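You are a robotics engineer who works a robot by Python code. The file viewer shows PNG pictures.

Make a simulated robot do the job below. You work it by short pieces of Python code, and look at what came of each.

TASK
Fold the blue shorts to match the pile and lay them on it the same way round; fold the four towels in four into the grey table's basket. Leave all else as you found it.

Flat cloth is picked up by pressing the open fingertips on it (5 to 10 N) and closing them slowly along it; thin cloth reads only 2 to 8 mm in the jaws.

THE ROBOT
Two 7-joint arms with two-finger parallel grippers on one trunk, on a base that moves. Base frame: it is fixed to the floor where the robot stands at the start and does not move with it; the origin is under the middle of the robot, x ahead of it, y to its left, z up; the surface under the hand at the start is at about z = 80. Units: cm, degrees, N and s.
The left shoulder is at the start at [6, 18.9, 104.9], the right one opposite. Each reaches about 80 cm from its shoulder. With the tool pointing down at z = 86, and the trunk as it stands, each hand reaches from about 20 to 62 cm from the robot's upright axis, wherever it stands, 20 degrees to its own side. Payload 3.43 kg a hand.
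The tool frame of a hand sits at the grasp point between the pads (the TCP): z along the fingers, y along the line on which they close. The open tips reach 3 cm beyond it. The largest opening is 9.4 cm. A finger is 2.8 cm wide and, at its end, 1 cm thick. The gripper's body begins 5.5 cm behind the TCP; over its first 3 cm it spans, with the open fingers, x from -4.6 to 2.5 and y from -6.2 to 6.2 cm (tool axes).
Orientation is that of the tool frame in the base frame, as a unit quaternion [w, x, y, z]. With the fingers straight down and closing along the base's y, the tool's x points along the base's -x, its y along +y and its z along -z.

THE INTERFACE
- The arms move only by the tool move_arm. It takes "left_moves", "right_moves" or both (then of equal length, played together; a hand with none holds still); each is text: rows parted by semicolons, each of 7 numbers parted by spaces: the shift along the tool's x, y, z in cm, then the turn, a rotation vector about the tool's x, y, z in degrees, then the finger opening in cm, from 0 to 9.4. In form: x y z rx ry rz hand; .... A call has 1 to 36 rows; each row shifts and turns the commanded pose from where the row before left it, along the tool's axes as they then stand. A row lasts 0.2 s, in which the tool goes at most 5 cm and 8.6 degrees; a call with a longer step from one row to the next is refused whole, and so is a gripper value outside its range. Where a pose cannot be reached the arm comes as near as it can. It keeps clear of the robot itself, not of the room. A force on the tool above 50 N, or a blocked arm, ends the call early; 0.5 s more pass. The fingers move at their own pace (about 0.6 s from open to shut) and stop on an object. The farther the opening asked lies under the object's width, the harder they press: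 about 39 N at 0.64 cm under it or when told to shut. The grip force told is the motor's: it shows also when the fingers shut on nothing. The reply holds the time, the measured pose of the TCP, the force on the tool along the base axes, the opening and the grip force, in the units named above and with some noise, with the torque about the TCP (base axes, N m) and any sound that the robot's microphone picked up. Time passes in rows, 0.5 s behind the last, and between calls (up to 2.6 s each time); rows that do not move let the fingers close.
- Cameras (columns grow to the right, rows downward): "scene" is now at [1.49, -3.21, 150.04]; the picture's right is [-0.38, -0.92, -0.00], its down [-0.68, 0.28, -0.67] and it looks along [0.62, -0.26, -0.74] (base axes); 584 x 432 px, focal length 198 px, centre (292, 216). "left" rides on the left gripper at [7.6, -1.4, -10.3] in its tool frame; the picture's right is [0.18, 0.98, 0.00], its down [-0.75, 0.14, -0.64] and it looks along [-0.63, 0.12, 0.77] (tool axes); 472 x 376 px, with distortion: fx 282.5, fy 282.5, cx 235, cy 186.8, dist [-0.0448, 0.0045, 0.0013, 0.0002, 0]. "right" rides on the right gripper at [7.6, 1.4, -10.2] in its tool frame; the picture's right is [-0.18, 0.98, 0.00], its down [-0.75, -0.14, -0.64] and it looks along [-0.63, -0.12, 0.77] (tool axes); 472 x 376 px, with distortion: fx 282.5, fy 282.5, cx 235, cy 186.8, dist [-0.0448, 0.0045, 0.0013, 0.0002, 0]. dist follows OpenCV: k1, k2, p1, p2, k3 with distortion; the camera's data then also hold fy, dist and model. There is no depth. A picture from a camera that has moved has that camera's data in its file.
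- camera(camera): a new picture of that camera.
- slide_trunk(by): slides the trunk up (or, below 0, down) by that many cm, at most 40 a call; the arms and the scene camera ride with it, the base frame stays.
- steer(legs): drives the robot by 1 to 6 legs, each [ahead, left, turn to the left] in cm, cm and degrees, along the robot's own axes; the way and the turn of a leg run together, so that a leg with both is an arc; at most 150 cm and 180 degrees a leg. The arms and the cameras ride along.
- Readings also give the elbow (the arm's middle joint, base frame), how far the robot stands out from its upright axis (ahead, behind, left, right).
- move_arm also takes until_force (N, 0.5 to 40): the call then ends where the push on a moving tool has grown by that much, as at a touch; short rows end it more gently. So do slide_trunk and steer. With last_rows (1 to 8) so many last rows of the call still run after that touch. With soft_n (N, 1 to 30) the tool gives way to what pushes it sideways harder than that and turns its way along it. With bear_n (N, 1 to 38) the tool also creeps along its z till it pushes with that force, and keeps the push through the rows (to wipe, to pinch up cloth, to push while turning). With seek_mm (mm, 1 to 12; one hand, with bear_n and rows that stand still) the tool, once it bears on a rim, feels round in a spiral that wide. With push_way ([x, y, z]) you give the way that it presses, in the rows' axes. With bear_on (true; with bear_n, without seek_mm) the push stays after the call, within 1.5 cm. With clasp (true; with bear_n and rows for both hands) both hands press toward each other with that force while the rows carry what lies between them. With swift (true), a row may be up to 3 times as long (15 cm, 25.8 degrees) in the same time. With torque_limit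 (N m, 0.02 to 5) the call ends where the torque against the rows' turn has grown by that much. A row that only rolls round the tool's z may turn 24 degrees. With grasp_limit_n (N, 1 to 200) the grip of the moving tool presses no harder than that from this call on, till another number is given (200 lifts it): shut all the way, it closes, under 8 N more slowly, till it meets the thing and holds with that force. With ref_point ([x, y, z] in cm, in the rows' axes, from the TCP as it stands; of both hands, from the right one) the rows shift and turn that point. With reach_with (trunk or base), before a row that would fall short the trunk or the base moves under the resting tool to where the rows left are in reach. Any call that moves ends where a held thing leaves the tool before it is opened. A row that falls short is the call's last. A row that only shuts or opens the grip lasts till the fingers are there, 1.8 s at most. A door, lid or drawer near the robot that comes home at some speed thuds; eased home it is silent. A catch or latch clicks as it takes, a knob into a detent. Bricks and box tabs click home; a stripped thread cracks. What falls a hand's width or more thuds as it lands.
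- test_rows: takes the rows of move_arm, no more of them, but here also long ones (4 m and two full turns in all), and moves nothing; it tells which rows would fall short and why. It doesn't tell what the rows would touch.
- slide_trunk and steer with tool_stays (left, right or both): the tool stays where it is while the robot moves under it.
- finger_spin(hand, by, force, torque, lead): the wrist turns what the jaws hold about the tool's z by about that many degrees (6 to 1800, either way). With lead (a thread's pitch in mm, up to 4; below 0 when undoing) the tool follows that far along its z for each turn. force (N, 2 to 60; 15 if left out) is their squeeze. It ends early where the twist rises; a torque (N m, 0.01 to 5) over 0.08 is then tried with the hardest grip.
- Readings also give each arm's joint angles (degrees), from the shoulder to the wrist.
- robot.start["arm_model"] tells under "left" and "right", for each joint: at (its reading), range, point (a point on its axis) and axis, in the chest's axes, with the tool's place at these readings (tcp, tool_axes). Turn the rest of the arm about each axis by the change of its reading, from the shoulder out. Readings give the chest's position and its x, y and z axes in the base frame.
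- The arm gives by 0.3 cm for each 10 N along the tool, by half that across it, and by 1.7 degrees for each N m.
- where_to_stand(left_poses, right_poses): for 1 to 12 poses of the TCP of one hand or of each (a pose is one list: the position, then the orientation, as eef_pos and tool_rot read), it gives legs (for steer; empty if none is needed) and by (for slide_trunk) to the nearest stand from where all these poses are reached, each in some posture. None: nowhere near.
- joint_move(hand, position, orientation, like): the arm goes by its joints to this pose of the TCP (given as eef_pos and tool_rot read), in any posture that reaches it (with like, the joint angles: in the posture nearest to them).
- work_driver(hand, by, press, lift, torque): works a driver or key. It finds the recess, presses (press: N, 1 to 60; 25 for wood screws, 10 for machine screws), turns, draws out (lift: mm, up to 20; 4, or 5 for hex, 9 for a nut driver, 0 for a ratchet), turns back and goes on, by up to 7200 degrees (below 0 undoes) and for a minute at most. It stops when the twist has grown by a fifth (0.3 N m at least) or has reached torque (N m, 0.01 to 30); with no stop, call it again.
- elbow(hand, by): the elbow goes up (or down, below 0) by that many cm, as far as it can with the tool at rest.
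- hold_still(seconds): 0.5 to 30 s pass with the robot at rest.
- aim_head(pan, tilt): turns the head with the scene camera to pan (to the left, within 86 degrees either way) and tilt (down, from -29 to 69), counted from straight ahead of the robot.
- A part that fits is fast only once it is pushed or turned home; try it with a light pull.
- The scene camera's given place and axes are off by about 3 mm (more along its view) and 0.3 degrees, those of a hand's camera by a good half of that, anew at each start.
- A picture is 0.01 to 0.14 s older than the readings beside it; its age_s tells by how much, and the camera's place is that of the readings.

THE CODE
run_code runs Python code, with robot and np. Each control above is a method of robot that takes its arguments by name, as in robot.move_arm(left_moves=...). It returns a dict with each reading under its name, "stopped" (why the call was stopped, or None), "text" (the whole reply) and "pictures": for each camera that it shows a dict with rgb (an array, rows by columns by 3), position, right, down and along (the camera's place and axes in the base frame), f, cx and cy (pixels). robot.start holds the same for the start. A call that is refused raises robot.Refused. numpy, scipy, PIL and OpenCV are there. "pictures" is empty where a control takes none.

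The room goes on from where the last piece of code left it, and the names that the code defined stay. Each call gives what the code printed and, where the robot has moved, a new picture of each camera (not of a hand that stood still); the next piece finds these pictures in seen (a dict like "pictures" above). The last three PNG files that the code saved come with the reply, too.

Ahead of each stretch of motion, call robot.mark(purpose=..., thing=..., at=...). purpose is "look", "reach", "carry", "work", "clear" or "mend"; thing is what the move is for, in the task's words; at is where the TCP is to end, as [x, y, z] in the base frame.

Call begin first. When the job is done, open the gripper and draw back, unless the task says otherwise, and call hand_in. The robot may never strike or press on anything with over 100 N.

Request:
begin()

```text
The code runs in /workdir/runs/start0.
clock: 0.0
left_eef_pos: [41.31, -2.4, 97.9]
left_tool_rot: [0.001, -0.005, 1.0, 0.0]
left_force: [0.0, 0.0, 0.0]
left_moment: [0.0, 0.0, 0.0]
left_grip_width: 9.39
left_finger_force: 0.0
left_joint angles: [-31.1, 20.2, 12.4, 92.8, -0.1, 54.5, 31.6]
left_elbow: [20.51, 10.09, 131.3]
right_eef_pos: [34.93, -42.21, 96.68]
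right_tool_rot: [0.003, 0.0, 1.0, -0.003]
right_force: [0.0, 0.0, 0.0]
right_moment: [0.0, 0.0, 0.0]
right_grip_width: 9.39
right_finger_force: 0.0
right_joint angles: [38.8, 15.1, 11.7, 105.2, -0.1, 47.5, -38.8]
right_elbow: [17.2, -27.9, 132.79]
trunk travel left (down, up): [-62.1, 36.9]
robot x, y, heading: [-0.23, 0.1, -0.2]
stands out: [47.0, 23.0, 28.0, 48.0]
chest position: [0.12, -0.14, 104.85]
chest axes: [[1.0, 0.0, -0.0012], [0.0, 1.0, 0.0012], [0.0012, -0.0012, 1.0]]
head pan, tilt: [-22.5, 47.7]
at 0 s; pictures: scene, right, left
```

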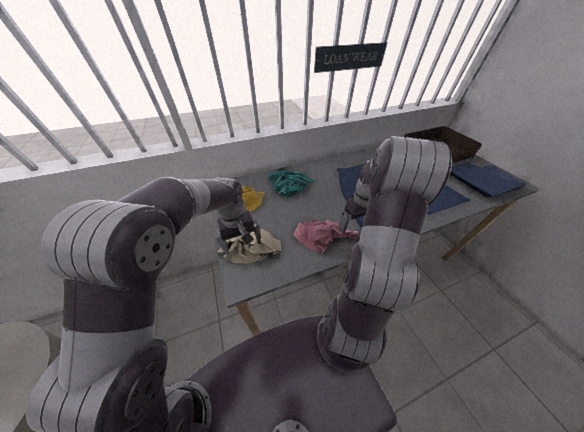

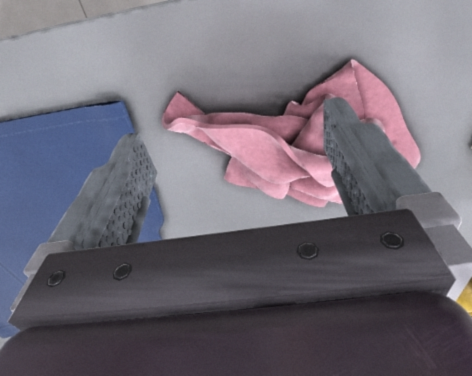

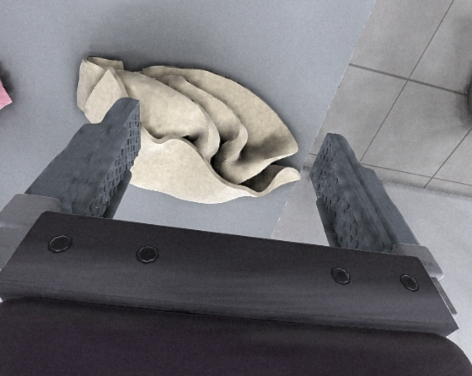

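```python
import numpy as np, cv2, json
from PIL import Image
print(robot.start.keys())
for k,v in robot.start['pictures'].items():
    print(k, {a:b for a,b in v.items() if a!='rgb'})
print(robot.start['arm_model'])
im=robot.start['pictures']['scene']['rgb']
def up(im,box=None,s=3,name='a.png'):
    if box: im=im[box[1]:box[3],box[0]:box[2]]
    Image.fromarray(cv2.resize(im,None,fx=s,fy=s,interpolation=cv2.INTER_CUBIC)).save(name)
up(im,(190,100,560,340),4,'a.png')
print([m for m in dir(robot) if not m.startswith('_')])
```

```text
dict_keys(['stopped', 'text', 'clock', 'left_eef_pos', 'left_tool_rot', 'left_force', 'left_moment', 'left_grip_width', 'left_finger_force', 'left_joint angles', 'left_elbow', 'right_eef_pos', 'right_tool_rot', 'right_force', 'right_moment', 'right_grip_width', 'right_finger_force', 'right_joint angles', 'right_elbow', 'trunk travel left (down, up)', 'robot x, y, heading', 'stands out', 'chest position', 'chest axes', 'head pan, tilt', 'pictures', 'arm_model'])
scene {'position': array([  1.49,  -3.21, 150.04]), 'right': array([-3.825e-01, -9.239e-01, -6.000e-04]), 'down': array([-0.6846,  0.2839, -0.6713]), 'along': array([ 0.6204, -0.2564, -0.7412]), 'f': 198.0, 'cx': 292.0, 'cy': 216.0, 'age_s': 0.039}
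right {'position': array([ 27.16, -40.66, 106.91]), 'right': array([ 0.1847,  0.9828, -0.0043]), 'down': array([ 0.7499, -0.138 ,  0.647 ]), 'along': array([ 0.6352, -0.1227, -0.7626]), 'f': 282.5, 'cx': 235.0, 'cy': 186.8, 'fy': 282.5, 'dist': array([-0.0448,  0.0045,  0.0013,  0.0002,  0.    ]), 'model': 'radial', 'age_s': 0.053}
left {'position': array([ 33.8 ,  -3.87, 108.16]), 'right': array([-1.929e-01,  9.812e-01,  8.000e-04]), 'down': array([0.7513, 0.1471, 0.6434]), 'along': array([ 0.6312,  0.1246, -0.7656]), 'f': 282.5, 'cx': 235.0, 'cy': 186.8, 'fy': 282.5, 'dist': array([-0.0448,  0.0045,  0.0013,  0.0002,  0.    ]), 'model': 'radial', 'age_s': 0.051}
{'left': {'at': [-31.06, 20.15, 12.39, 92.78, -0.06, 54.52, 31.65], 'range': [[-129.0, 129.0], [-18.0, 155.0], [-26.0, 95.0], [2.0, 147.0], [-164.0, 164.0], [-115.0, 55.0], [-172.0, 172.0]], 'point': [[5.88, 19.0, -9.98], [5.87, 19.01, 0.02], [10.54, 16.2, 14.94], [20.34, 10.3, 26.48], [28.11, 5.62, 24.32], [40.98, -2.13, 13.71], [41.01, -2.15, 6.71]], 'axis': [[-0.0012, 0.0012, 1.0], [0.516, 0.8566, -0.0004], [0.516, 0.8566, -0.0004], [0.516, 0.8566, -0.0004], [-0.6996, 0.4217, 0.5768], [0.5165, 0.8563, 0.0004], [-0.0041, 0.002, 1.0]], 'slides': [False, False, False, False, False, False, False], 'tcp': [41.06, -2.17, -6.79], 'tool_axes': [[-0.9999, -0.0096, -0.0041], [-0.0096, 1.0, -0.002], [0.0041, -0.002, -1.0]]}, 'right': {'at': [38.84, 15.06, 11.73, 105.18, -0.12, 47.47, -38.75], 'range': [[-129.0, 129.0], [-18.0, 155.0], [-26.0, 95.0], [2.0, 147.0], [-164.0, 164.0], [-115.0, 55.0], [-172.0, 172.0]], 'point': [[5.88, -18.77, -9.93], [5.87, -18.76, 0.07], [9.06, -21.33, 15.41], [17.03, -27.74, 28.03], [23.86, -33.23, 24.84], [34.52, -41.83, 12.56], [34.58, -41.89, 5.57]], 'axis': [[0.0012, -0.0012, -1.0], [0.6271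, 0.7789, -0.0001], [0.6271, 0.7789, -0.0001], [0.6271, 0.7789, -0.0001], [0.58, -0.4671, -0.6674], [0.626, 0.7798, -0.0017], [0.0079, -0.0085, -0.9999]], 'slides': [False, False, False, False, False, False, False], 'tcp': [34.69, -42.0, -7.93], 'tool_axes': [[-1.0, 0.0, -0.0079], [0.0001, 1.0, -0.0085], [0.0079, -0.0085, -0.9999]]}}
['Refused', 'start']
at 0 s; pictures: a.png
```

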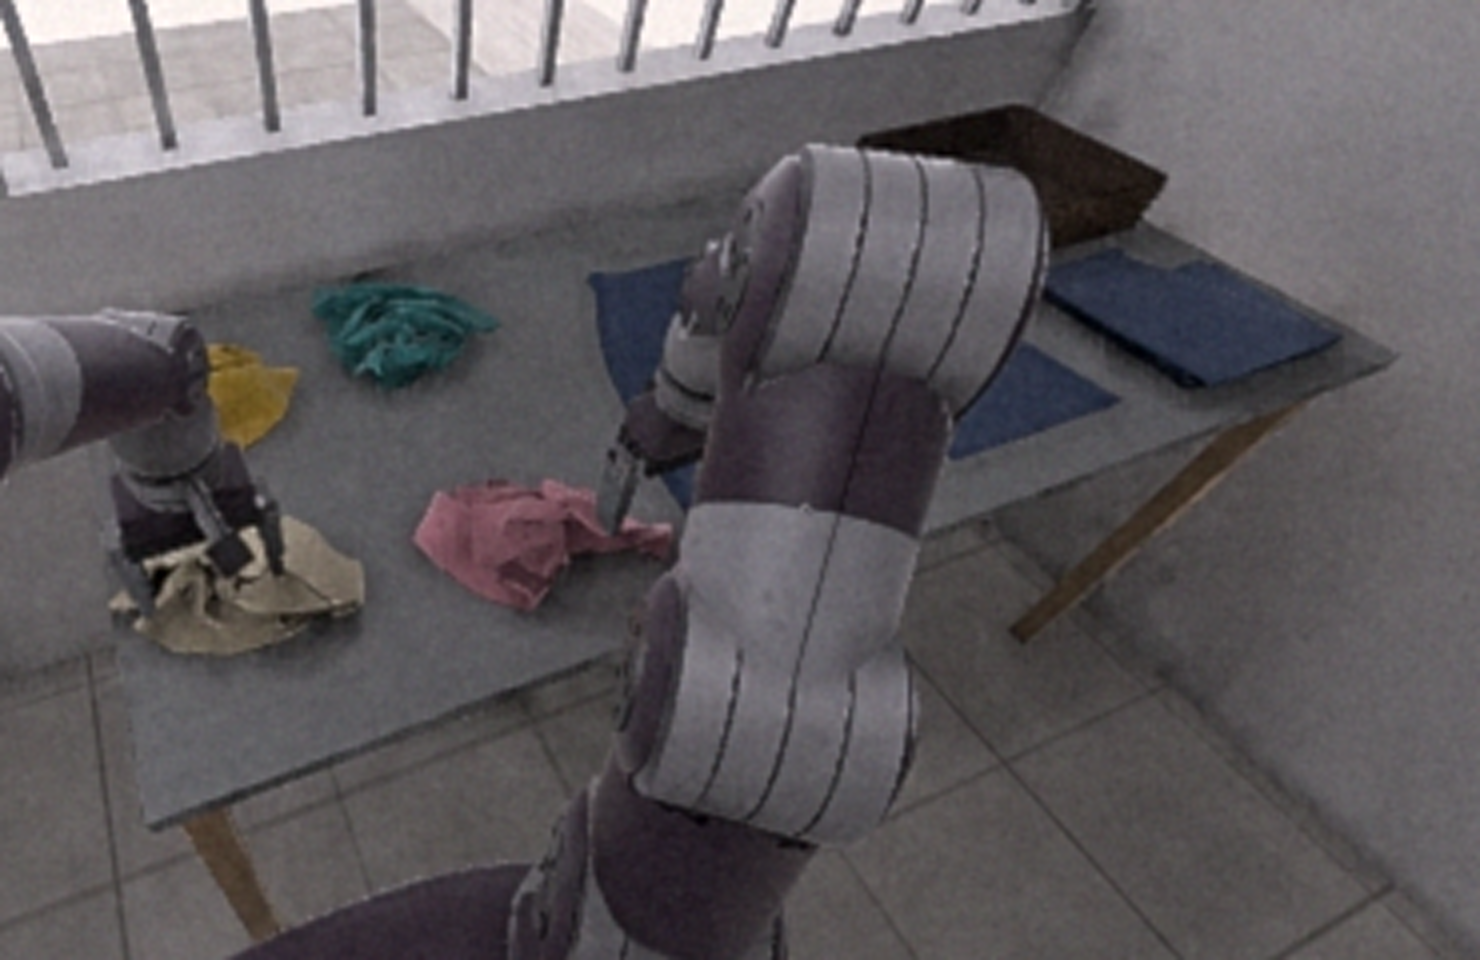

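```python
from scipy.spatial.transform import Rotation as Rot
def ray(c,u,v):
    if 'dist' in c:
        K=np.array([[c['f'],0,c['cx']],[0,c.get('fy',c['f']),c['cy']],[0,0,1.]])
        p=cv2.undistortPoints(np.array([[[u,v]]],float),K,np.array(c['dist']))[0,0]
    else: p=((u-c['cx'])/c['f'],(v-c['cy'])/c['f'])
    d=c['right']*p[0]+c['down']*p[1]+c['along']
    return d/np.linalg.norm(d)
def px(c,u,v,z=80.):
    d=ray(c,u,v); t=(z-c['position'][2])/d[2]
    return c['position']+t*d
def proj(c,P):
    P=np.asarray(P,float); D=P-c['position']
    Z=D@c['along']; x=D@c['right']/Z; y=D@c['down']/Z
    if 'dist' in c:
        k1,k2,p1,p2,k3=c['dist']; r2=x*x+y*y
        g=1+k1*r2+k2*r2*r2+k3*r2**3
        x,y=x*g+2*p1*x*y+p2*(r2+2*x*x), y*g+p1*(r2+2*y*y)+2*p2*x*y
    u=x*c['f']+c['cx']; v=y*c.get('fy',c['f'])+c['cy']
    u=np.where(Z>0.1,u,-1e4); v=np.where(Z>0.1,v,-1e4)
    return np.stack([u,v],-1)
def tri(c1,p1,c2,p2):
    d1=ray(c1,*p1); d2=ray(c2,*p2)
    t=np.linalg.lstsq(np.stack([d1,-d2],1),c2['position']-c1['position'],rcond=None)[0]
    a=c1['position']+t[0]*d1; b=c2['position']+t[1]*d2
    return (a+b)/2, np.linalg.norm(a-b)
def ortho(c,xr,yr,z=80.,s=8,name='o.png',grid=10,gain=1.0,marks=()):
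    # up = +x, left = +y
    xs=np.arange(xr[1],xr[0],-1/s); ys=np.arange(yr[1],yr[0],-1/s)
    X,Y=np.meshgrid(xs,ys,indexing='ij')
    uv=proj(c,np.stack([X,Y,np.full_like(X,z)],-1)).astype(np.float32)
    o=cv2.remap(np.clip(c['rgb'].astype(np.float32)*gain,0,255),uv[...,0],uv[...,1],cv2.INTER_CUBIC)
    o=np.clip(o,0,255).astype(np.uint8).copy(); raw=o.copy()
    if grid:
        ov=o.copy()
        for x in range(int(np.ceil(xr[0]/grid)*grid),int(xr[1])+1,grid):
            r=int(round((xr[1]-x)*s)); cv2.line(ov,(0,r),(o.shape[1],r),(255,255,0),1); cv2.putText(o,str(x),(2,r-2),0,0.45,(255,255,0),1); cv2.putText(ov,str(x),(2,r-2),0,0.45,(255,255,0),1)
        for y in range(int(np.ceil(yr[0]/grid)*grid),int(yr[1])+1,grid):
            q=int(round((yr[1]-y)*s)); cv2.line(ov,(q,0),(q,o.shape[0]),(255,255,0),1); cv2.putText(o,str(y),(q+2,12),0,0.45,(255,255,0),1); cv2.putText(ov,str(y),(q+2,12),0,0.45,(255,255,0),1)
        o=cv2.addWeighted(o,0.72,ov,0.28,0)
    for m in marks:
        cv2.circle(o,(int(round((yr[1]-m[1])*s)),int(round((xr[1]-m[0])*s))),4,(255,0,0),1)
    if name: Image.fromarray(o).save(name)
    return raw
def snap(cam='scene',n=6):
    ps=[robot.camera(camera=cam)['pictures'][cam] for i in range(n)]
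    c=dict(ps[-1]); c['rgb']=np.mean([p['rgb'].astype(np.float32) for p in ps],0).round().astype(np.uint8)
    return c
c=snap('scene',8)
ortho(c,(10,100),(-150,30),s=8,gain=1.4,name='o.png')
up(np.clip(c['rgb']*1.3,0,255).astype(np.uint8),None,2,'a.png')
r=robot.camera(camera='scene'); print(r['text'])
```

```text
taken
at 0 s; pictures: o.png, a.png
```

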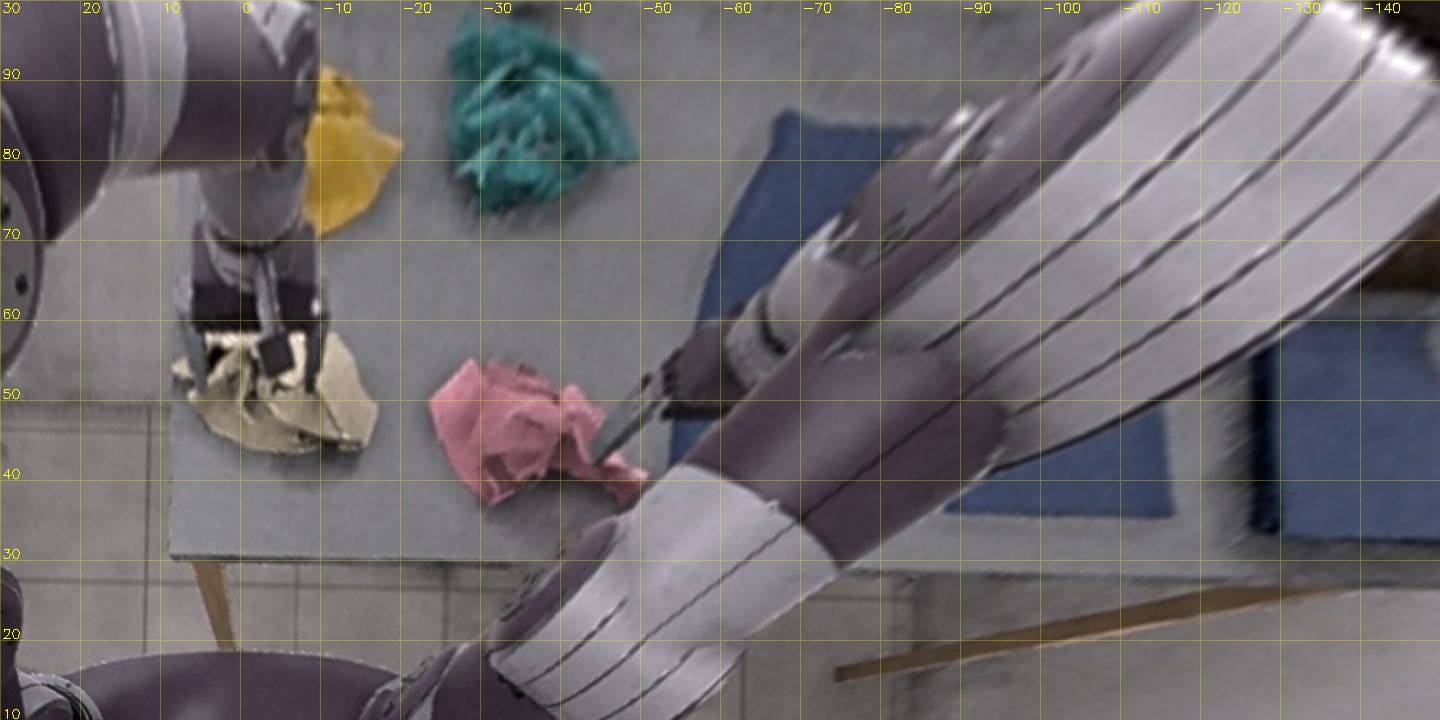

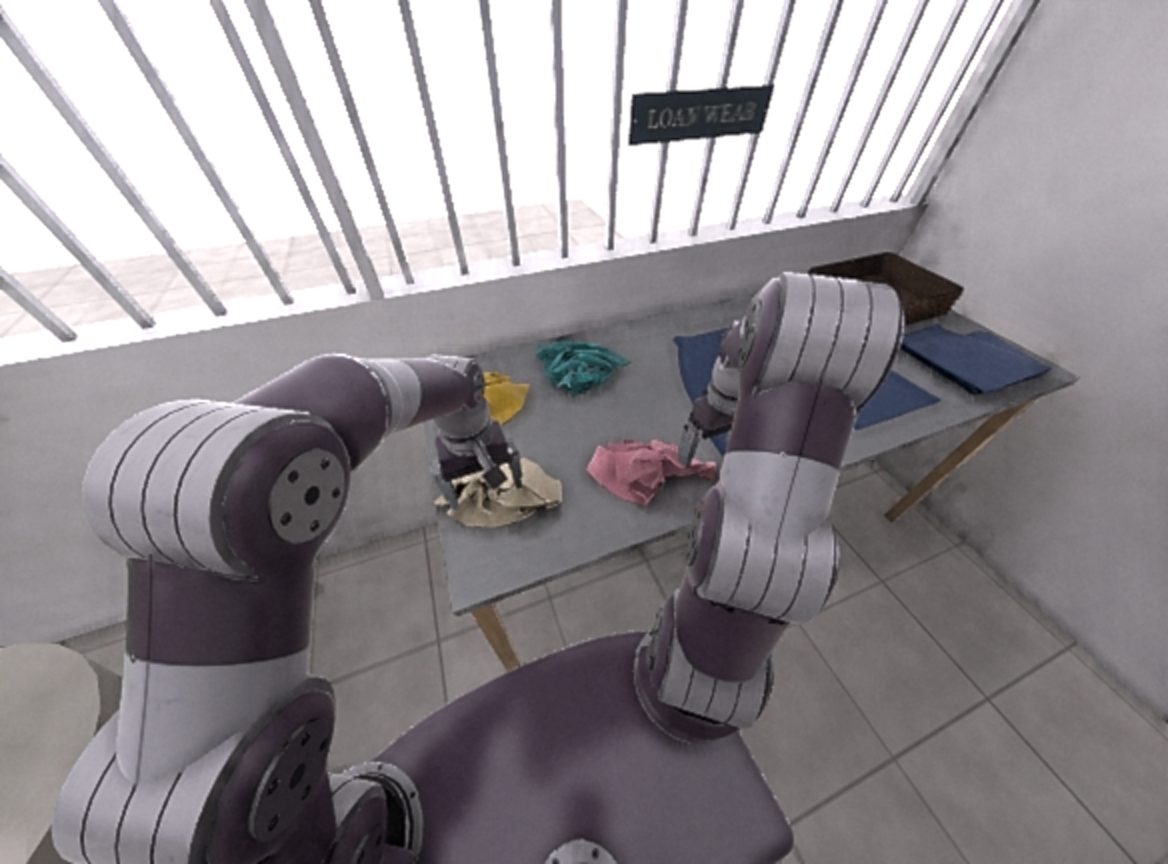

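```python
robot.mark(purpose="look",thing="the grey table, its pile and basket",at=[34.9,-42.2,96.7])
r=robot.aim_head(pan=-72,tilt=42); print(r['text'])
c2=snap('scene',8)
up(np.clip(c2['rgb']*1.3,0,255).astype(np.uint8),None,2,'a.png')
ortho(c2,(10,110),(-190,-40),s=8,gain=1.4,name='o.png')
```

```text
clock: 1.6
left_eef_pos: [41.31, -2.41, 97.94]
left_tool_rot: [0.0, -0.005, 1.0, 0.001]
left_force: [0.5, 0.2, -0.1]
left_moment: [-0.02, 0.05, 0.0]
left_grip_width: 9.39
left_finger_force: 0.0
left_joint angles: [-31.1, 20.2, 12.3, 92.7, -0.1, 54.7, 31.7]
left_elbow: [20.51, 10.09, 131.3]
right_eef_pos: [34.93, -42.22, 96.64]
right_tool_rot: [0.002, 0.0, 1.0, -0.003]
right_force: [0.0, 0.1, 0.1]
right_moment: [-0.01, 0.0, 0.0]
right_grip_width: 9.39
right_finger_force: 0.0
right_joint angles: [38.9, 15.2, 11.7, 105.1, -0.1, 47.5, -38.8]
right_elbow: [17.2, -27.9, 132.79]
trunk travel left (down, up): [-62.1, 36.9]
robot x, y, heading: [-0.23, 0.1, -0.2]
stands out: [47.0, 23.0, 28.0, 48.0]
chest position: [0.12, -0.14, 104.85]
chest axes: [[1.0, 0.0, -0.0012], [0.0, 1.0, 0.0012], [0.0012, -0.0012, 1.0]]
head pan, tilt: [-71.9, 42.0]
at 2 s; pictures: scene, a.png, o.png
```

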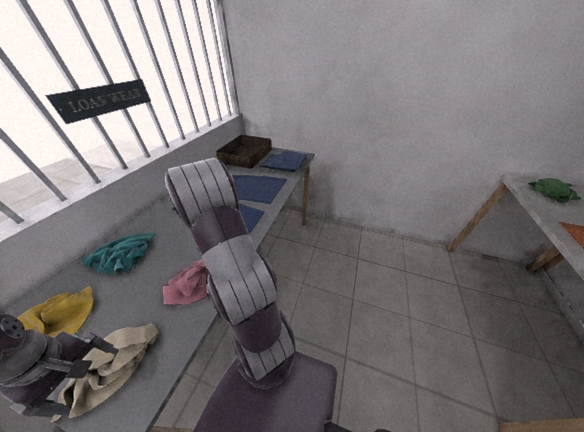

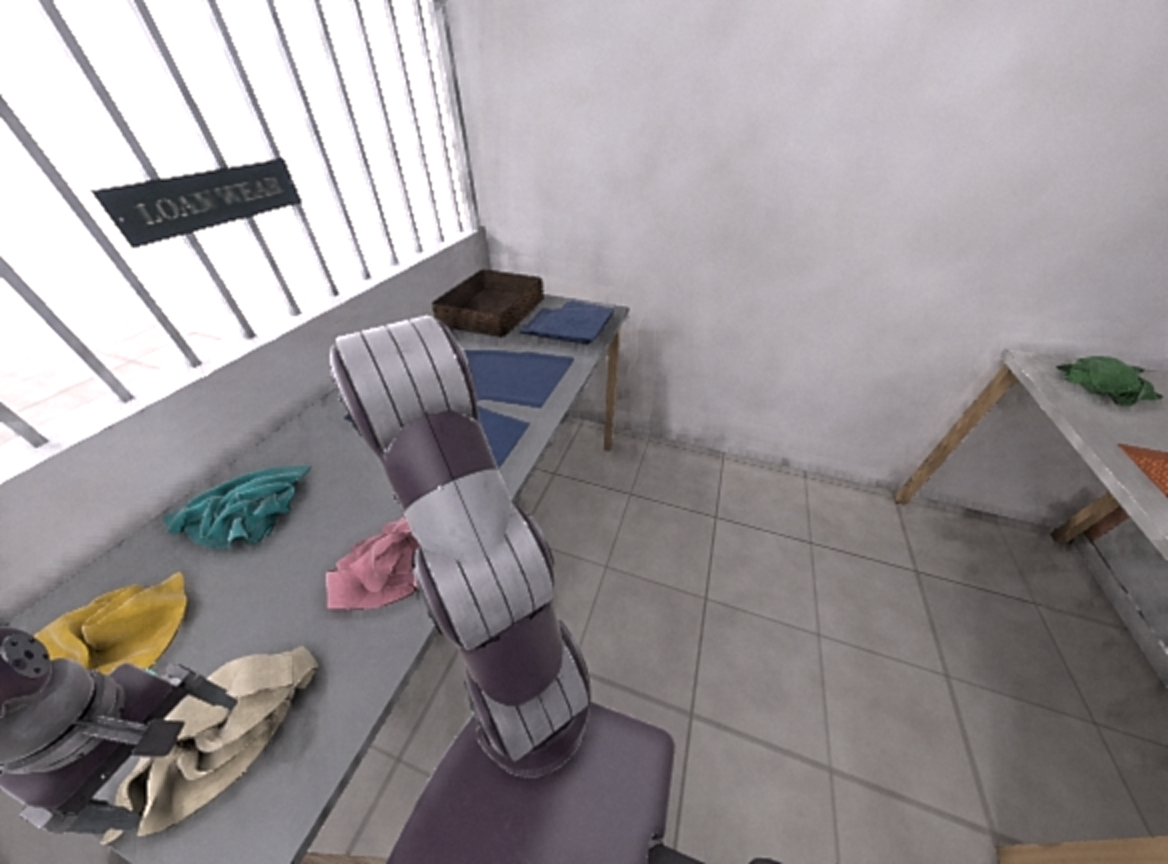

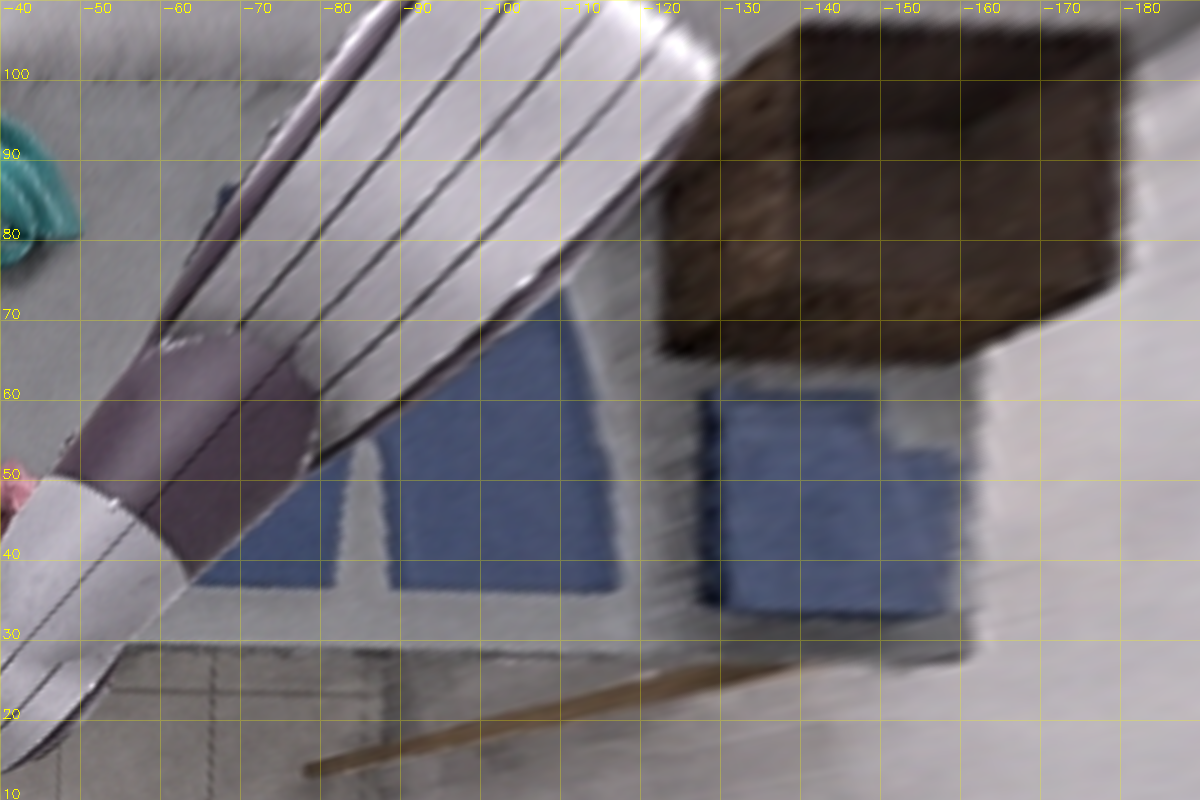

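```python
print('wall foot',px(c2,400,240,0),px(c2,330,221,0),'leg',px(c2,304,224,0))
print('other',px(c2,503,177,80),px(c2,451,251,0), px(c2,500,424,80), px(c2,500,424,45))
robot.mark(purpose="look",thing="the pile of folded shorts",at=[35,-142,96.7])
r=robot.steer(legs=[[0,-100,0]]); print(r['text'])
r=robot.aim_head(pan=0,tilt=52)
c3=snap('scene',8); cr=snap('right',4); cl=snap('left',4)
ortho(c3,(20,110),(-175,-35),s=8,gain=1.4,name='o.png')
up(cr['rgb'],None,2,'a.png')
```

```text
wall foot [ -65.53481174 -166.35186881    0.        ] [   5.99126874 -171.9844952     0.        ] leg [  32.03726435 -158.47391383    0.        ]
other [-103.60429802 -165.26535059   80.        ] [-110.63261665 -166.6472218     0.        ] [-51.53600679 -25.82490516  80.        ] [-75.40418233 -34.56621328  45.        ]
clock: 6.9
left_eef_pos: [40.79, -103.1, 97.94]
left_tool_rot: [0.0, 0.0, 1.0, 0.0]
left_force: [-0.4, 0.0, -0.3]
left_moment: [0.0, -0.05, 0.0]
left_grip_width: 9.39
left_finger_force: 0.0
left_joint angles: [-31.0, 20.2, 12.4, 92.7, -0.1, 54.7, 31.6]
left_elbow: [20.1, -90.38, 131.3]
right_eef_pos: [34.01, -142.84, 96.74]
right_tool_rot: [0.002, 0.005, 1.0, -0.004]
right_force: [-0.2, 0.0, 0.1]
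right_moment: [0.0, -0.03, 0.0]
right_grip_width: 9.39
right_finger_force: 0.0
right_joint angles: [38.8, 15.1, 11.7, 105.1, -0.1, 47.6, -38.7]
right_elbow: [16.39, -128.41, 132.8]
trunk travel left (down, up): [-62.1, 36.9]
robot x, y, heading: [-0.27, -100.31, -0.3]
stands out: [47.0, 23.0, 28.0, 48.0]
chest position: [-0.36, -100.39, 104.85]
chest axes: [[0.9999, -0.0105, -0.0012], [0.0105, 0.9999, 0.0004], [0.0012, -0.0004, 1.0]]
head pan, tilt: [-71.9, 42.0]
at 9 s; pictures: scene, right, left, o.png, a.png
```

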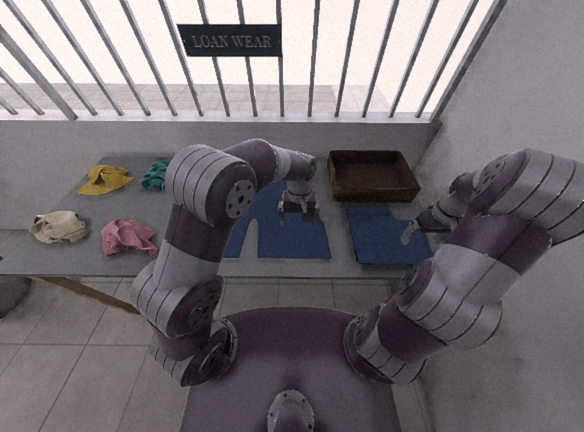

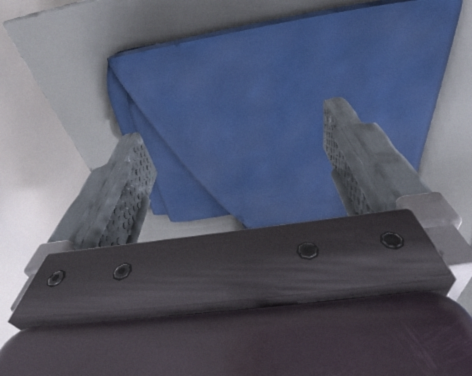

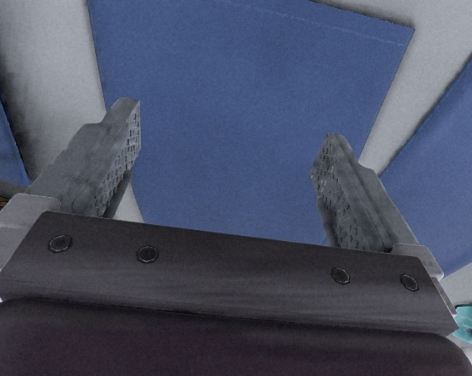

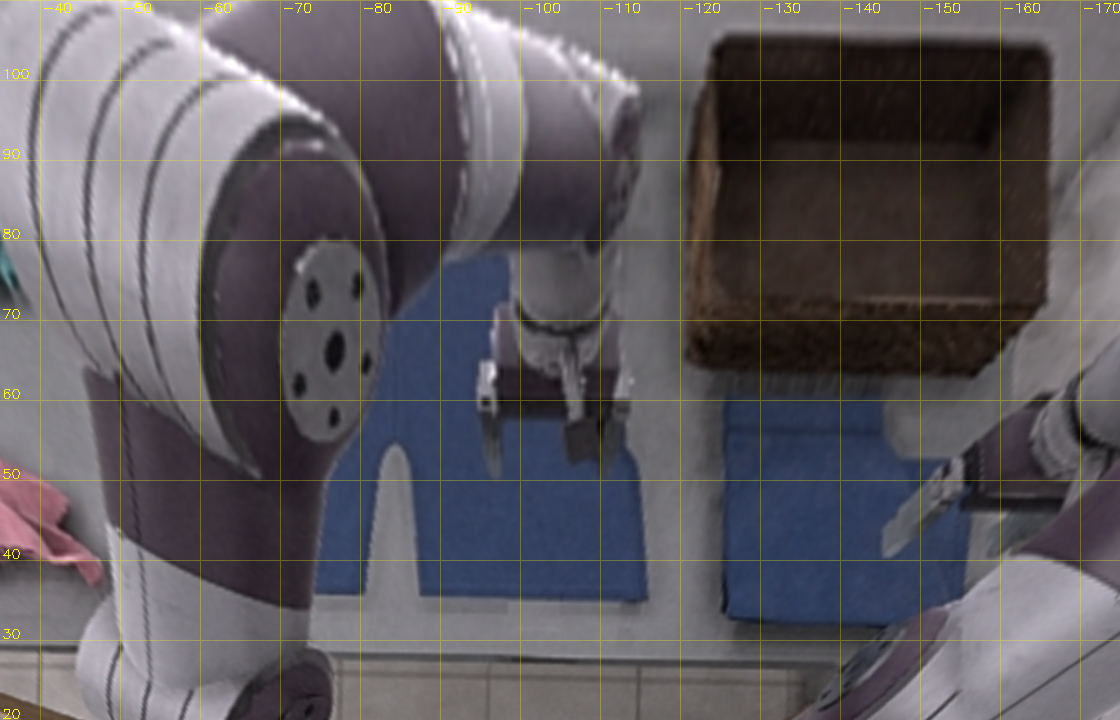

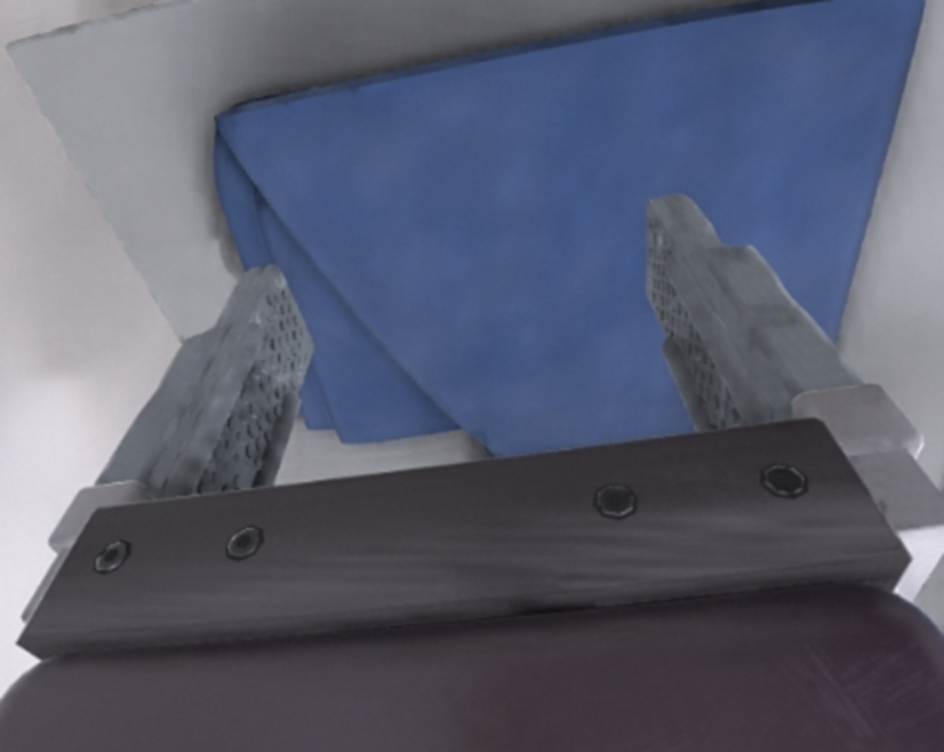

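```python
def enh(o,lo=2,hi=98):
    g=o.astype(np.float32); a,b=np.percentile(g,lo),np.percentile(g,hi)
    return np.clip((g-a)/(b-a)*255,0,255).astype(np.uint8)
c3=snap('scene',24); cr=snap('right',8); cl=snap('left',8)
ortho(cr,(24,66),(-165,-120),z=82.5,s=20,name='o.png',grid=5,gain=1.3)
up(enh(c3['rgb'][190:280,335:440]),None,10,'a.png')
ortho(cl,(24,75),(-130,-70),z=80.3,s=16,name='b.png',grid=5,gain=1.3)
```

```text
at 9 s; pictures: o.png, a.png, b.png
```

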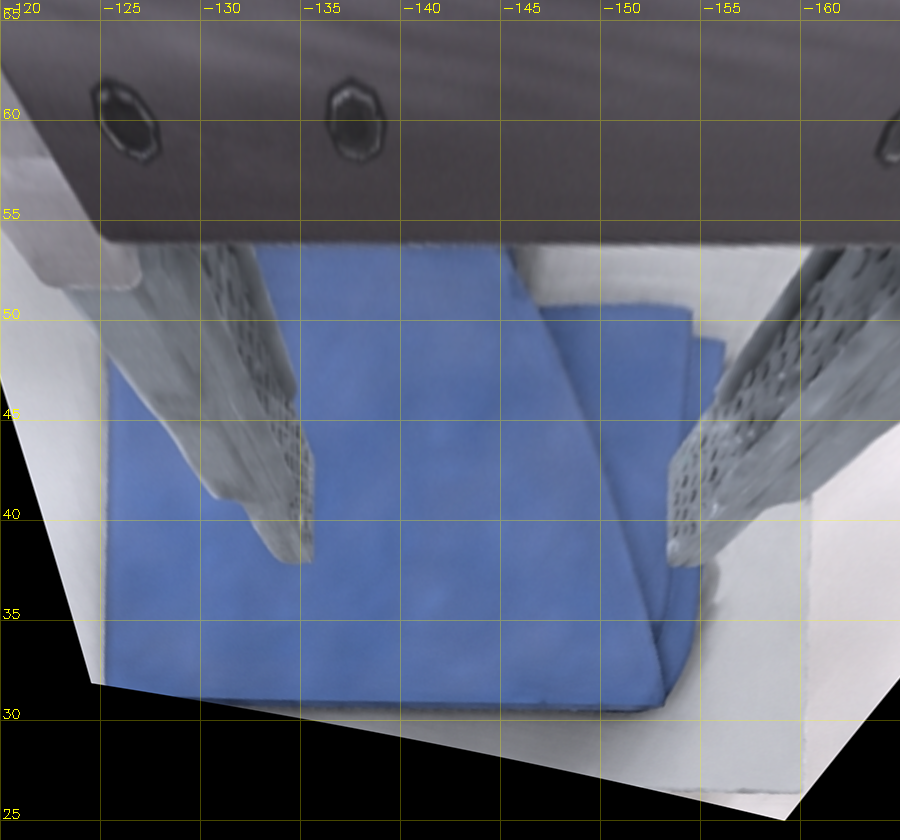

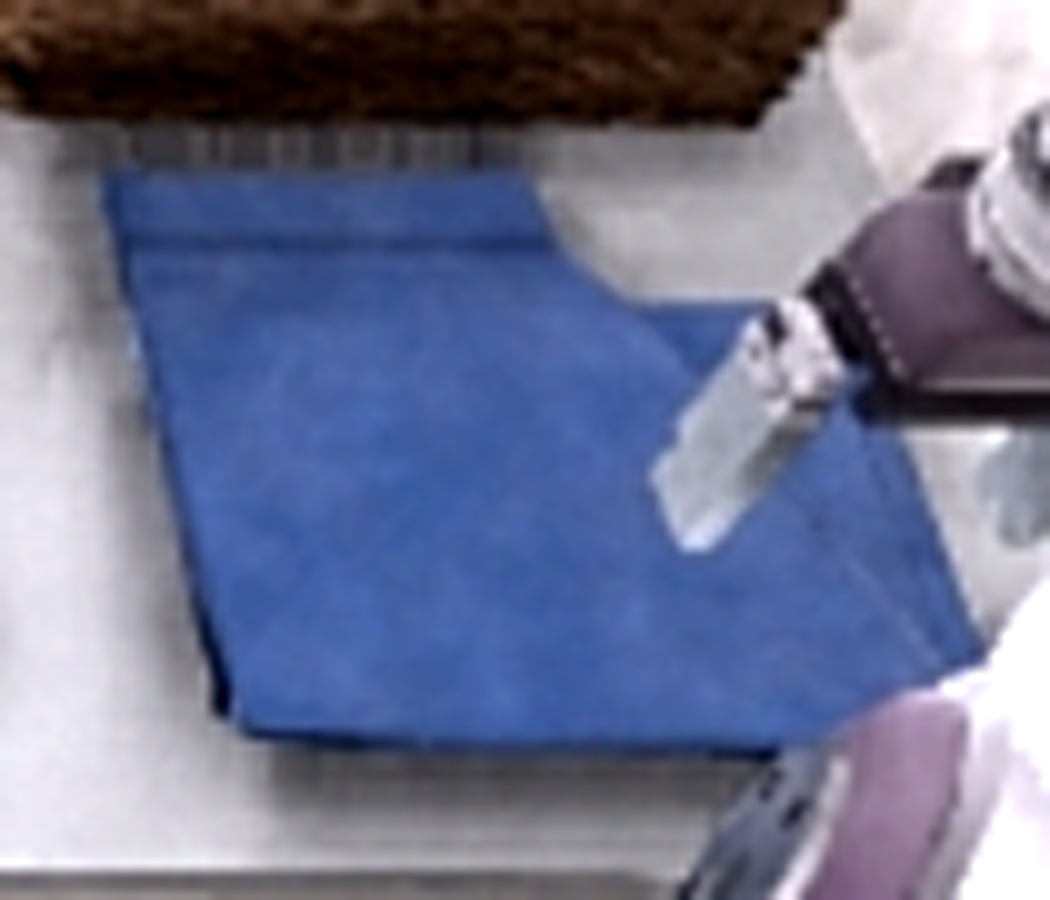

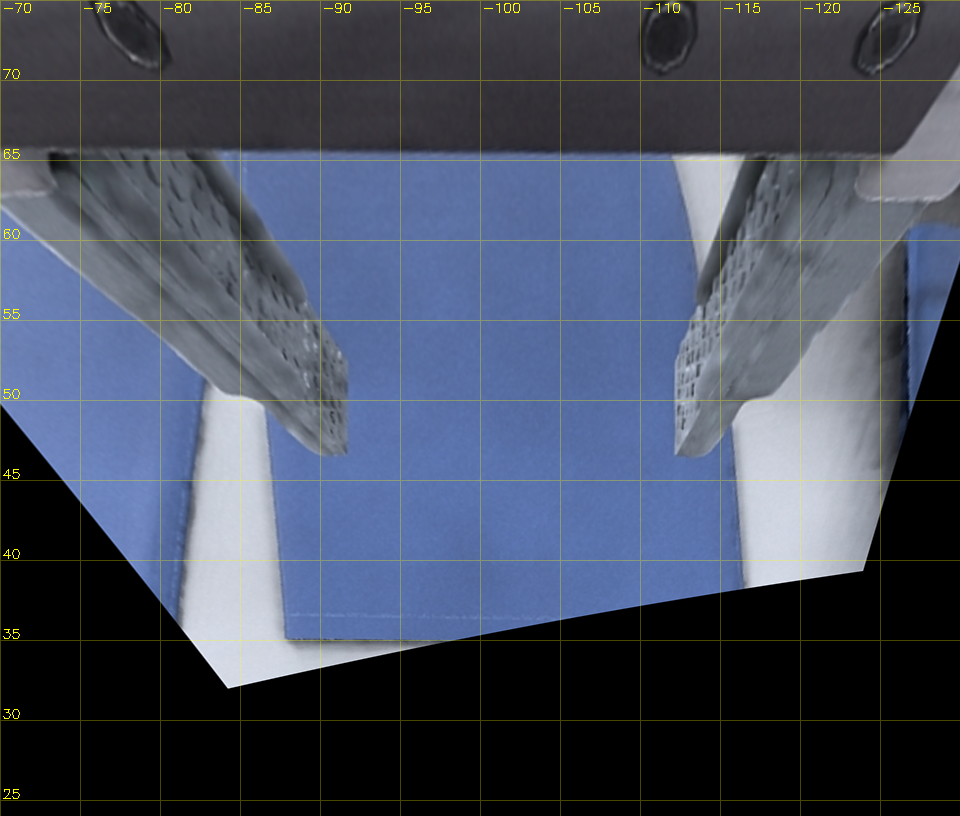

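```python
def Rq(q): return Rot.from_quat([q[1],q[2],q[3],q[0]]).as_matrix()
def qR(R):
    q=Rot.from_matrix(R).as_quat(); return [float(q[3]),float(q[0]),float(q[1]),float(q[2])]
R0=np.diag([-1.,1.,-1.])
def Rz(a): return Rot.from_euler('z',a,degrees=True).as_matrix()
def ori(yaw=0,tilt=0,az=None):
    # yaw: turn of the hand about the vertical (0 = closes along y, camera toward -x); tilt: fingertips lean toward azimuth az (default = yaw)
    if az is None: az=yaw
    ax=np.array([np.sin(np.radians(az)),-np.cos(np.radians(az)),0])
    return Rot.from_rotvec(ax*np.radians(tilt)).as_matrix()@Rz(yaw)@R0
print(ori(0,30)[:,2])
def P7(p,R): return [float(x) for x in p]+qR(R)
for x in (66,72,78,84,90):
    try:
        r=robot.where_to_stand(left_poses=[P7([x,-82,83],ori())]); print(x,r['text'])
    except Exception as e: print(x,e)
r=robot.where_to_stand(left_poses=[P7([82,-67,83],ori(0,30)),P7([82,-103,83],ori(0,30))],right_poses=[P7([38,-55,83],ori()),P7([38,-115,83],ori())]); print(r['text'],r.keys())
for u,v in [(181,430),(403,430),(287,308),(230,314),(345,312),(190,385)]:
    print(px(c3,u,v,95)-[-0.36,-100.39,0])
```

```text
[ 0.5        0.        -0.8660254]
66 legs: [[15.0, 0.0, 0.0]]
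by: 0.0
72 legs: [[22.5, 0.0, 0.0]]
by: 0.0
78 legs: [[30.0, 0.0, 0.0]]
by: 0.0
84 legs: [[30.0, 0.0, 0.0]]
by: 0.0
90 legs: [[30.0, 0.0, 0.0], [0.0, 0.0, -15.0]]
by: 0.0
legs: None
by: None dict_keys(['stopped', 'text', 'legs', 'by', 'pictures'])
[-7.01198465 21.01230163 95.        ]
[ -7.55017313 -21.01381242  95.        ]
[14.23691743  0.98982482 95.        ]
[13.02048163 15.34207828 95.        ]
[ 13.0991317  -13.69433427  95.        ]
[-0.51870894 21.28038952 95.        ]
at 9 s; pictures: scene
```

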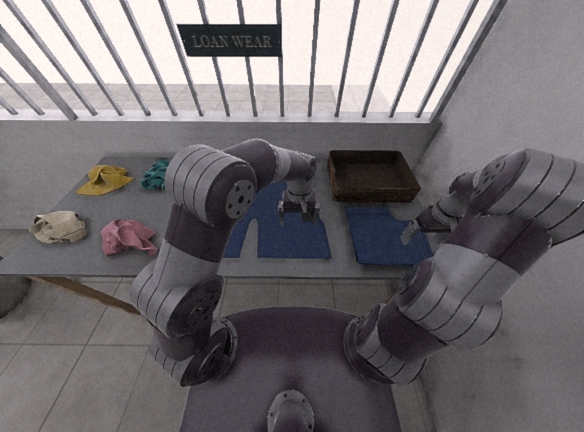

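```python
from scipy.spatial.transform import Slerp
from scipy.interpolate import PchipInterpolator
from scipy.optimize import least_squares
S={}
def upd(r):
    for k,v in r.items():
        if k not in('pictures',): S[k]=v
    return r
upd(robot.start)
def brief(r=None):
    r=r or S
    print('t',r['clock'],'stopped:',r['stopped'],'base',r['robot x, y, heading'],'chest z',r['chest position'][2])
    for h in('left','right'):
        R=Rq(r[h+'_tool_rot']); 
        print(' ',h,np.round(r[h+'_eef_pos'],2),'z-axis',np.round(R[:,2],2),'y-axis',np.round(R[:,1],2),'F',r[h+'_force'],'w',r[h+'_grip_width'],'gf',r[h+'_finger_force'],'q',r[h+'_joint angles'])
    known=('clock','left_','right_','trunk travel','robot x','stands out','chest ','head pan')
    for l in r['text'].split('\n'):
        if not l.startswith(known): print('  >>',l)
OPEN={'left':9.4,'right':9.4}
def pose(h): return np.array(S[h+'_eef_pos'],float),Rq(S[h+'_tool_rot'])
def dense(h,wps,start=None,smooth=True,M=400):
    p0,r0=start if start else pose(h)
    ps=[p0];rs=[r0];ws=[OPEN[h]]
    for w in wps:
        ps.append(np.array(w[0],float) if w[0] is not None else ps[-1])
        rs.append(w[1] if len(w)>1 and w[1] is not None else rs[-1])
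        ws.append(w[2] if len(w)>2 and w[2] is not None else ws[-1])
    return np.array(ps),Rot.from_matrix(np.array(rs)),np.array(ws)
def plan(left=None,right=None,v=4.0,w=7.5,smooth=True,ease=True,starts={},n=None):
    D={h:dense(h,x,starts.get(h)) for h,x in(('left',left),('right',right)) if x}
    K=max(len(d[0]) for d in D.values()); assert all(len(d[0])==K for d in D.values())
    seg=np.zeros(K-1)
    for ps,rs,ws in D.values():
        seg=np.maximum(seg,np.maximum(np.linalg.norm(np.diff(ps,axis=0),axis=1)/v,np.degrees((rs[:-1].inv()*rs[1:]).magnitude())/w))
    seg=np.maximum(seg,0.3); T=np.r_[0,np.cumsum(seg)]
    tt=np.linspace(0,T[-1],800); F={}
    cost=np.zeros(799)
    for h,(ps,rs,ws) in D.items():
        fp=PchipInterpolator(T,ps) if smooth and K>2 else (lambda t,ps=ps: np.stack([np.interp(t,T,ps[:,i]) for i in range(3)],-1))
        fr=Slerp(T,rs); F[h]=(fp,fr,ws)
        a=fp(tt); b=fr(tt)
        cost=np.maximum(cost,np.maximum(np.linalg.norm(np.diff(a,axis=0),axis=1)/v,np.degrees((b[:-1].inv()*b[1:]).magnitude())/w))
    C=np.r_[0,np.cumsum(cost+1e-6)]
    N=n or max(1,int(np.ceil(C[-1]+(1.0 if ease and C[-1]>1 else 0))))
    st=np.ones(N)
    if ease and N>2: st[0]=st[-1]=0.5
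    s=np.cumsum(st)/st.sum()*C[-1]; t=np.clip(np.interp(s,C,tt),0,T[-1])
    return {h:[(fp(x),fr(x).as_matrix(),float(np.interp(x,T,ws))) for x in t] for h,(fp,fr,ws) in F.items()}
def rows(h,seq,start=None):
    p,R=start if start else pose(h); out=[]
    for q,Q,w in seq:
        d=R.T@(q-p); rv=np.degrees(Rot.from_matrix(R.T@Q).as_rotvec())
        out.append(' '.join('%.3f'%x for x in(*d,*rv,min(9.4,max(0,w))))); p,R=q,Q
    return out
def test(pl):
    rr={h:rows(h,s) for h,s in pl.items()}
    n=len(next(iter(rr.values())))
    if n>36:
        idx=sorted(set(np.linspace(0,n-1,36).round().astype(int)))
        rr={h:rows(h,[s[i] for i in idx]) for h,s in pl.items()}
    r=robot.test_rows(**{h+'_moves':'; '.join(x) for h,x in rr.items()}); return r['text']
def run(pl,quiet=False,**kw):
    rr={h:rows(h,s) for h,s in pl.items()}
    n=len(next(iter(rr.values()))); k=int(np.ceil(n/36)); m=int(np.ceil(n/k))
    for i in range(0,n,m):
        r=upd(robot.move_arm(**{h+'_moves':'; '.join(x[i:i+m]) for h,x in rr.items()},**kw))
        for h in pl: OPEN[h]=pl[h][min(n,i+m)-1][2]
        if r['stopped']: break
    if not quiet or r['stopped']: brief(r)
    return r
def go(left=None,right=None,v=4.0,w=7.5,smooth=True,ease=True,quiet=False,**kw):
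    return run(plan(left,right,v,w,smooth,ease),quiet=quiet,**kw)
# arm model
AM=robot.start['arm_model']
def fk(h,q):
    m=AM[h]; R=np.eye(3); t=np.zeros(3); pts=[]
    for i in range(7):
        p=np.array(m['point'][i]); a=np.array(m['axis'][i]); a=a/np.linalg.norm(a)
        pts.append(R@p+t)
        Ri=Rot.from_rotvec(a*np.radians(q[i]-m['at'][i])).as_matrix()
        t=t+R@(p-Ri@p); R=R@Ri
    return R@np.array(m['tcp'])+t, R@np.array(m['tool_axes']).T, np.array(pts)
def ik(h,p,R,base,q0=None):
    # base = x,y,heading,chest z
    B=Rz(base[2]); o=np.array([base[0],base[1],base[3]])
    pc=B.T@(np.array(p)-o); Rc=B.T@R; m=AM[h]; lo,hi=np.array(m['range']).T
    if q0 is None:
        sh=np.array(m['point'][0]); a=np.degrees(np.arctan2(pc[1]-sh[1],pc[0]-sh[0]))*(1 if h=='left' else -1)
        q0=np.array([a,35,15,70,0,45,-a])
    q0=np.clip(q0,lo+1,hi-1)
    def f(q):
        a,b,_=fk(h,q); return np.r_[a-pc,np.degrees(Rot.from_matrix(b.T@Rc).as_rotvec())*0.4,(q-q0)*0.002]
    s=least_squares(f,q0,bounds=(lo,hi),max_nfev=60); a,b,pts=fk(h,s.x)
    return s.x,np.linalg.norm(s.fun[:6]),np.array([B@x+o for x in list(pts)+[a]])
upd(robot.hold_still(seconds=0.5)) if False else None
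S.update({'left_eef_pos':[40.79,-103.1,97.94],'left_tool_rot':[0,0,1,0],'right_eef_pos':[34.01,-142.84,96.74],'right_tool_rot':[0.002,0.005,1.0,-0.004]})
for x in (55,60,64,66,68,72,76):
    print(x,[ (t,round(ik('left',[x,19,83],ori(0,t),[0,0,0,104.85])[1],2)) for t in (0,10,20,30,40)])
for cz in (100,105,115,125,135):
  print('cz',cz,[ (x,round(ik('left',[x,19,83],ori(0,0),[0,0,0,cz])[1],1)) for x in (15,20,25,30,35,40,50,55,60,64)])
```

```text
55 [(0, np.float64(0.0)), (10, np.float64(0.0)), (20, np.float64(0.0)), (30, np.float64(0.0)), (40, np.float64(0.0))]
60 [(0, np.float64(0.01)), (10, np.float64(0.0)), (20, np.float64(0.0)), (30, np.float64(0.0)), (40, np.float64(0.0))]
64 [(0, np.float64(1.89)), (10, np.float64(0.0)), (20, np.float64(0.0)), (30, np.float64(0.0)), (40, np.float64(0.0))]
66 [(0, np.float64(2.9)), (10, np.float64(0.0)), (20, np.float64(0.0)), (30, np.float64(0.0)), (40, np.float64(0.0))]
68 [(0, np.float64(3.95)), (10, np.float64(0.64)), (20, np.float64(0.0)), (30, np.float64(0.0)), (40, np.float64(0.0))]
72 [(0, np.float64(6.18)), (10, np.float64(3.01)), (20, np.float64(0.01)), (30, np.float64(0.0)), (40, np.float64(0.0))]
76 [(0, np.float64(8.62)), (10, np.float64(5.64)), (20, np.float64(2.93)), (30, np.float64(0.5)), (40, np.float64(0.0))]
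cz 100 [(15, np.float64(2.8)), (20, np.float64(0.0)), (25, np.float64(0.0)), (30, np.float64(0.0)), (35, np.float64(0.0)), (40, np.float64(0.0)), (50, np.float64(0.0)), (55, np.float64(0.0)), (60, np.float64(1.0)), (64, np.float64(2.7))]
cz 105 [(15, np.float64(0.0)), (20, np.float64(0.0)), (25, np.float64(0.0)), (30, np.float64(0.0)), (35, np.float64(0.0)), (40, np.float64(0.0)), (50, np.float64(0.0)), (55, np.float64(0.0)), (60, np.float64(0.0)), (64, np.float64(1.9))]
cz 115 [(15, np.float64(0.0)), (20, np.float64(0.0)), (25, np.float64(0.0)), (30, np.float64(0.0)), (35, np.float64(0.0)), (40, np.float64(0.0)), (50, np.float64(0.0)), (55, np.float64(0.0)), (60, np.float64(0.0)), (64, np.float64(1.1))]
cz 125 [(15, np.float64(0.0)), (20, np.float64(0.0)), (25, np.float64(0.0)), (30, np.float64(0.0)), (35, np.float64(0.0)), (40, np.float64(0.0)), (50, np.float64(0.0)), (55, np.float64(0.0)), (60, np.float64(0.0)), (64, np.float64(2.1))]
cz 135 [(15, np.float64(0.0)), (20, np.float64(0.0)), (25, np.float64(0.0)), (30, np.float64(0.0)), (35, np.float64(0.0)), (40, np.float64(0.0)), (50, np.float64(0.0)), (55, np.float64(0.0)), (60, np.float64(2.6)), (64, np.float64(5.4))]
at 9 s; pictures: none, as the robot has not moved
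```

```python
for t in (10,15,20,25):
    q,e,_=ik('right',[31,-130,96],ori(125,t),[-0.36,-100.39,-0.6,119.85],q0=np.array([30,15,15,105,20,45,-150.])); print(t,q.round(),round(e,2))
robot.mark(purpose="look",thing="clearance of my body to the grey table",at=[31,-130,96])
upd(robot.slide_trunk(by=15)); brief()
pl=plan(right=[([31,-130,96],ori(120,15))],w=8.3)
print(test(pl))
```

```text
10 [  26.   23.   30.  113.   12.   24. -163.] 0.0
15 [  27.   25.   28.  110.   14.   30. -165.] 0.0
20 [  28.   29.   27.  107.   15.   36. -167.] 0.0
25 [  30.   32.   25.  104.   15.   43. -169.] 0.0
t 11.1 stopped: None base [-0.27, -100.32, -0.3] chest z 119.83
  left [  40.82 -103.23  112.9 ] z-axis [ 0.  0. -1.] y-axis [0. 1. 0.] F [0.1, 0.4, -0.3] w 9.39 gf 0.0 q [-31.1, 20.3, 12.2, 92.9, -0.1, 54.7, 31.7]
  right [  34.1  -143.    111.61] z-axis [ 0.   -0.01 -1.  ] y-axis [ 0.01  1.   -0.01] F [-0.2, 0.1, 0.1] w 9.39 gf 0.0 q [38.8, 15.2, 11.7, 105.0, -0.1, 47.6, -38.8]
every row is in reach
at 11 s; pictures: scene, right, left
```

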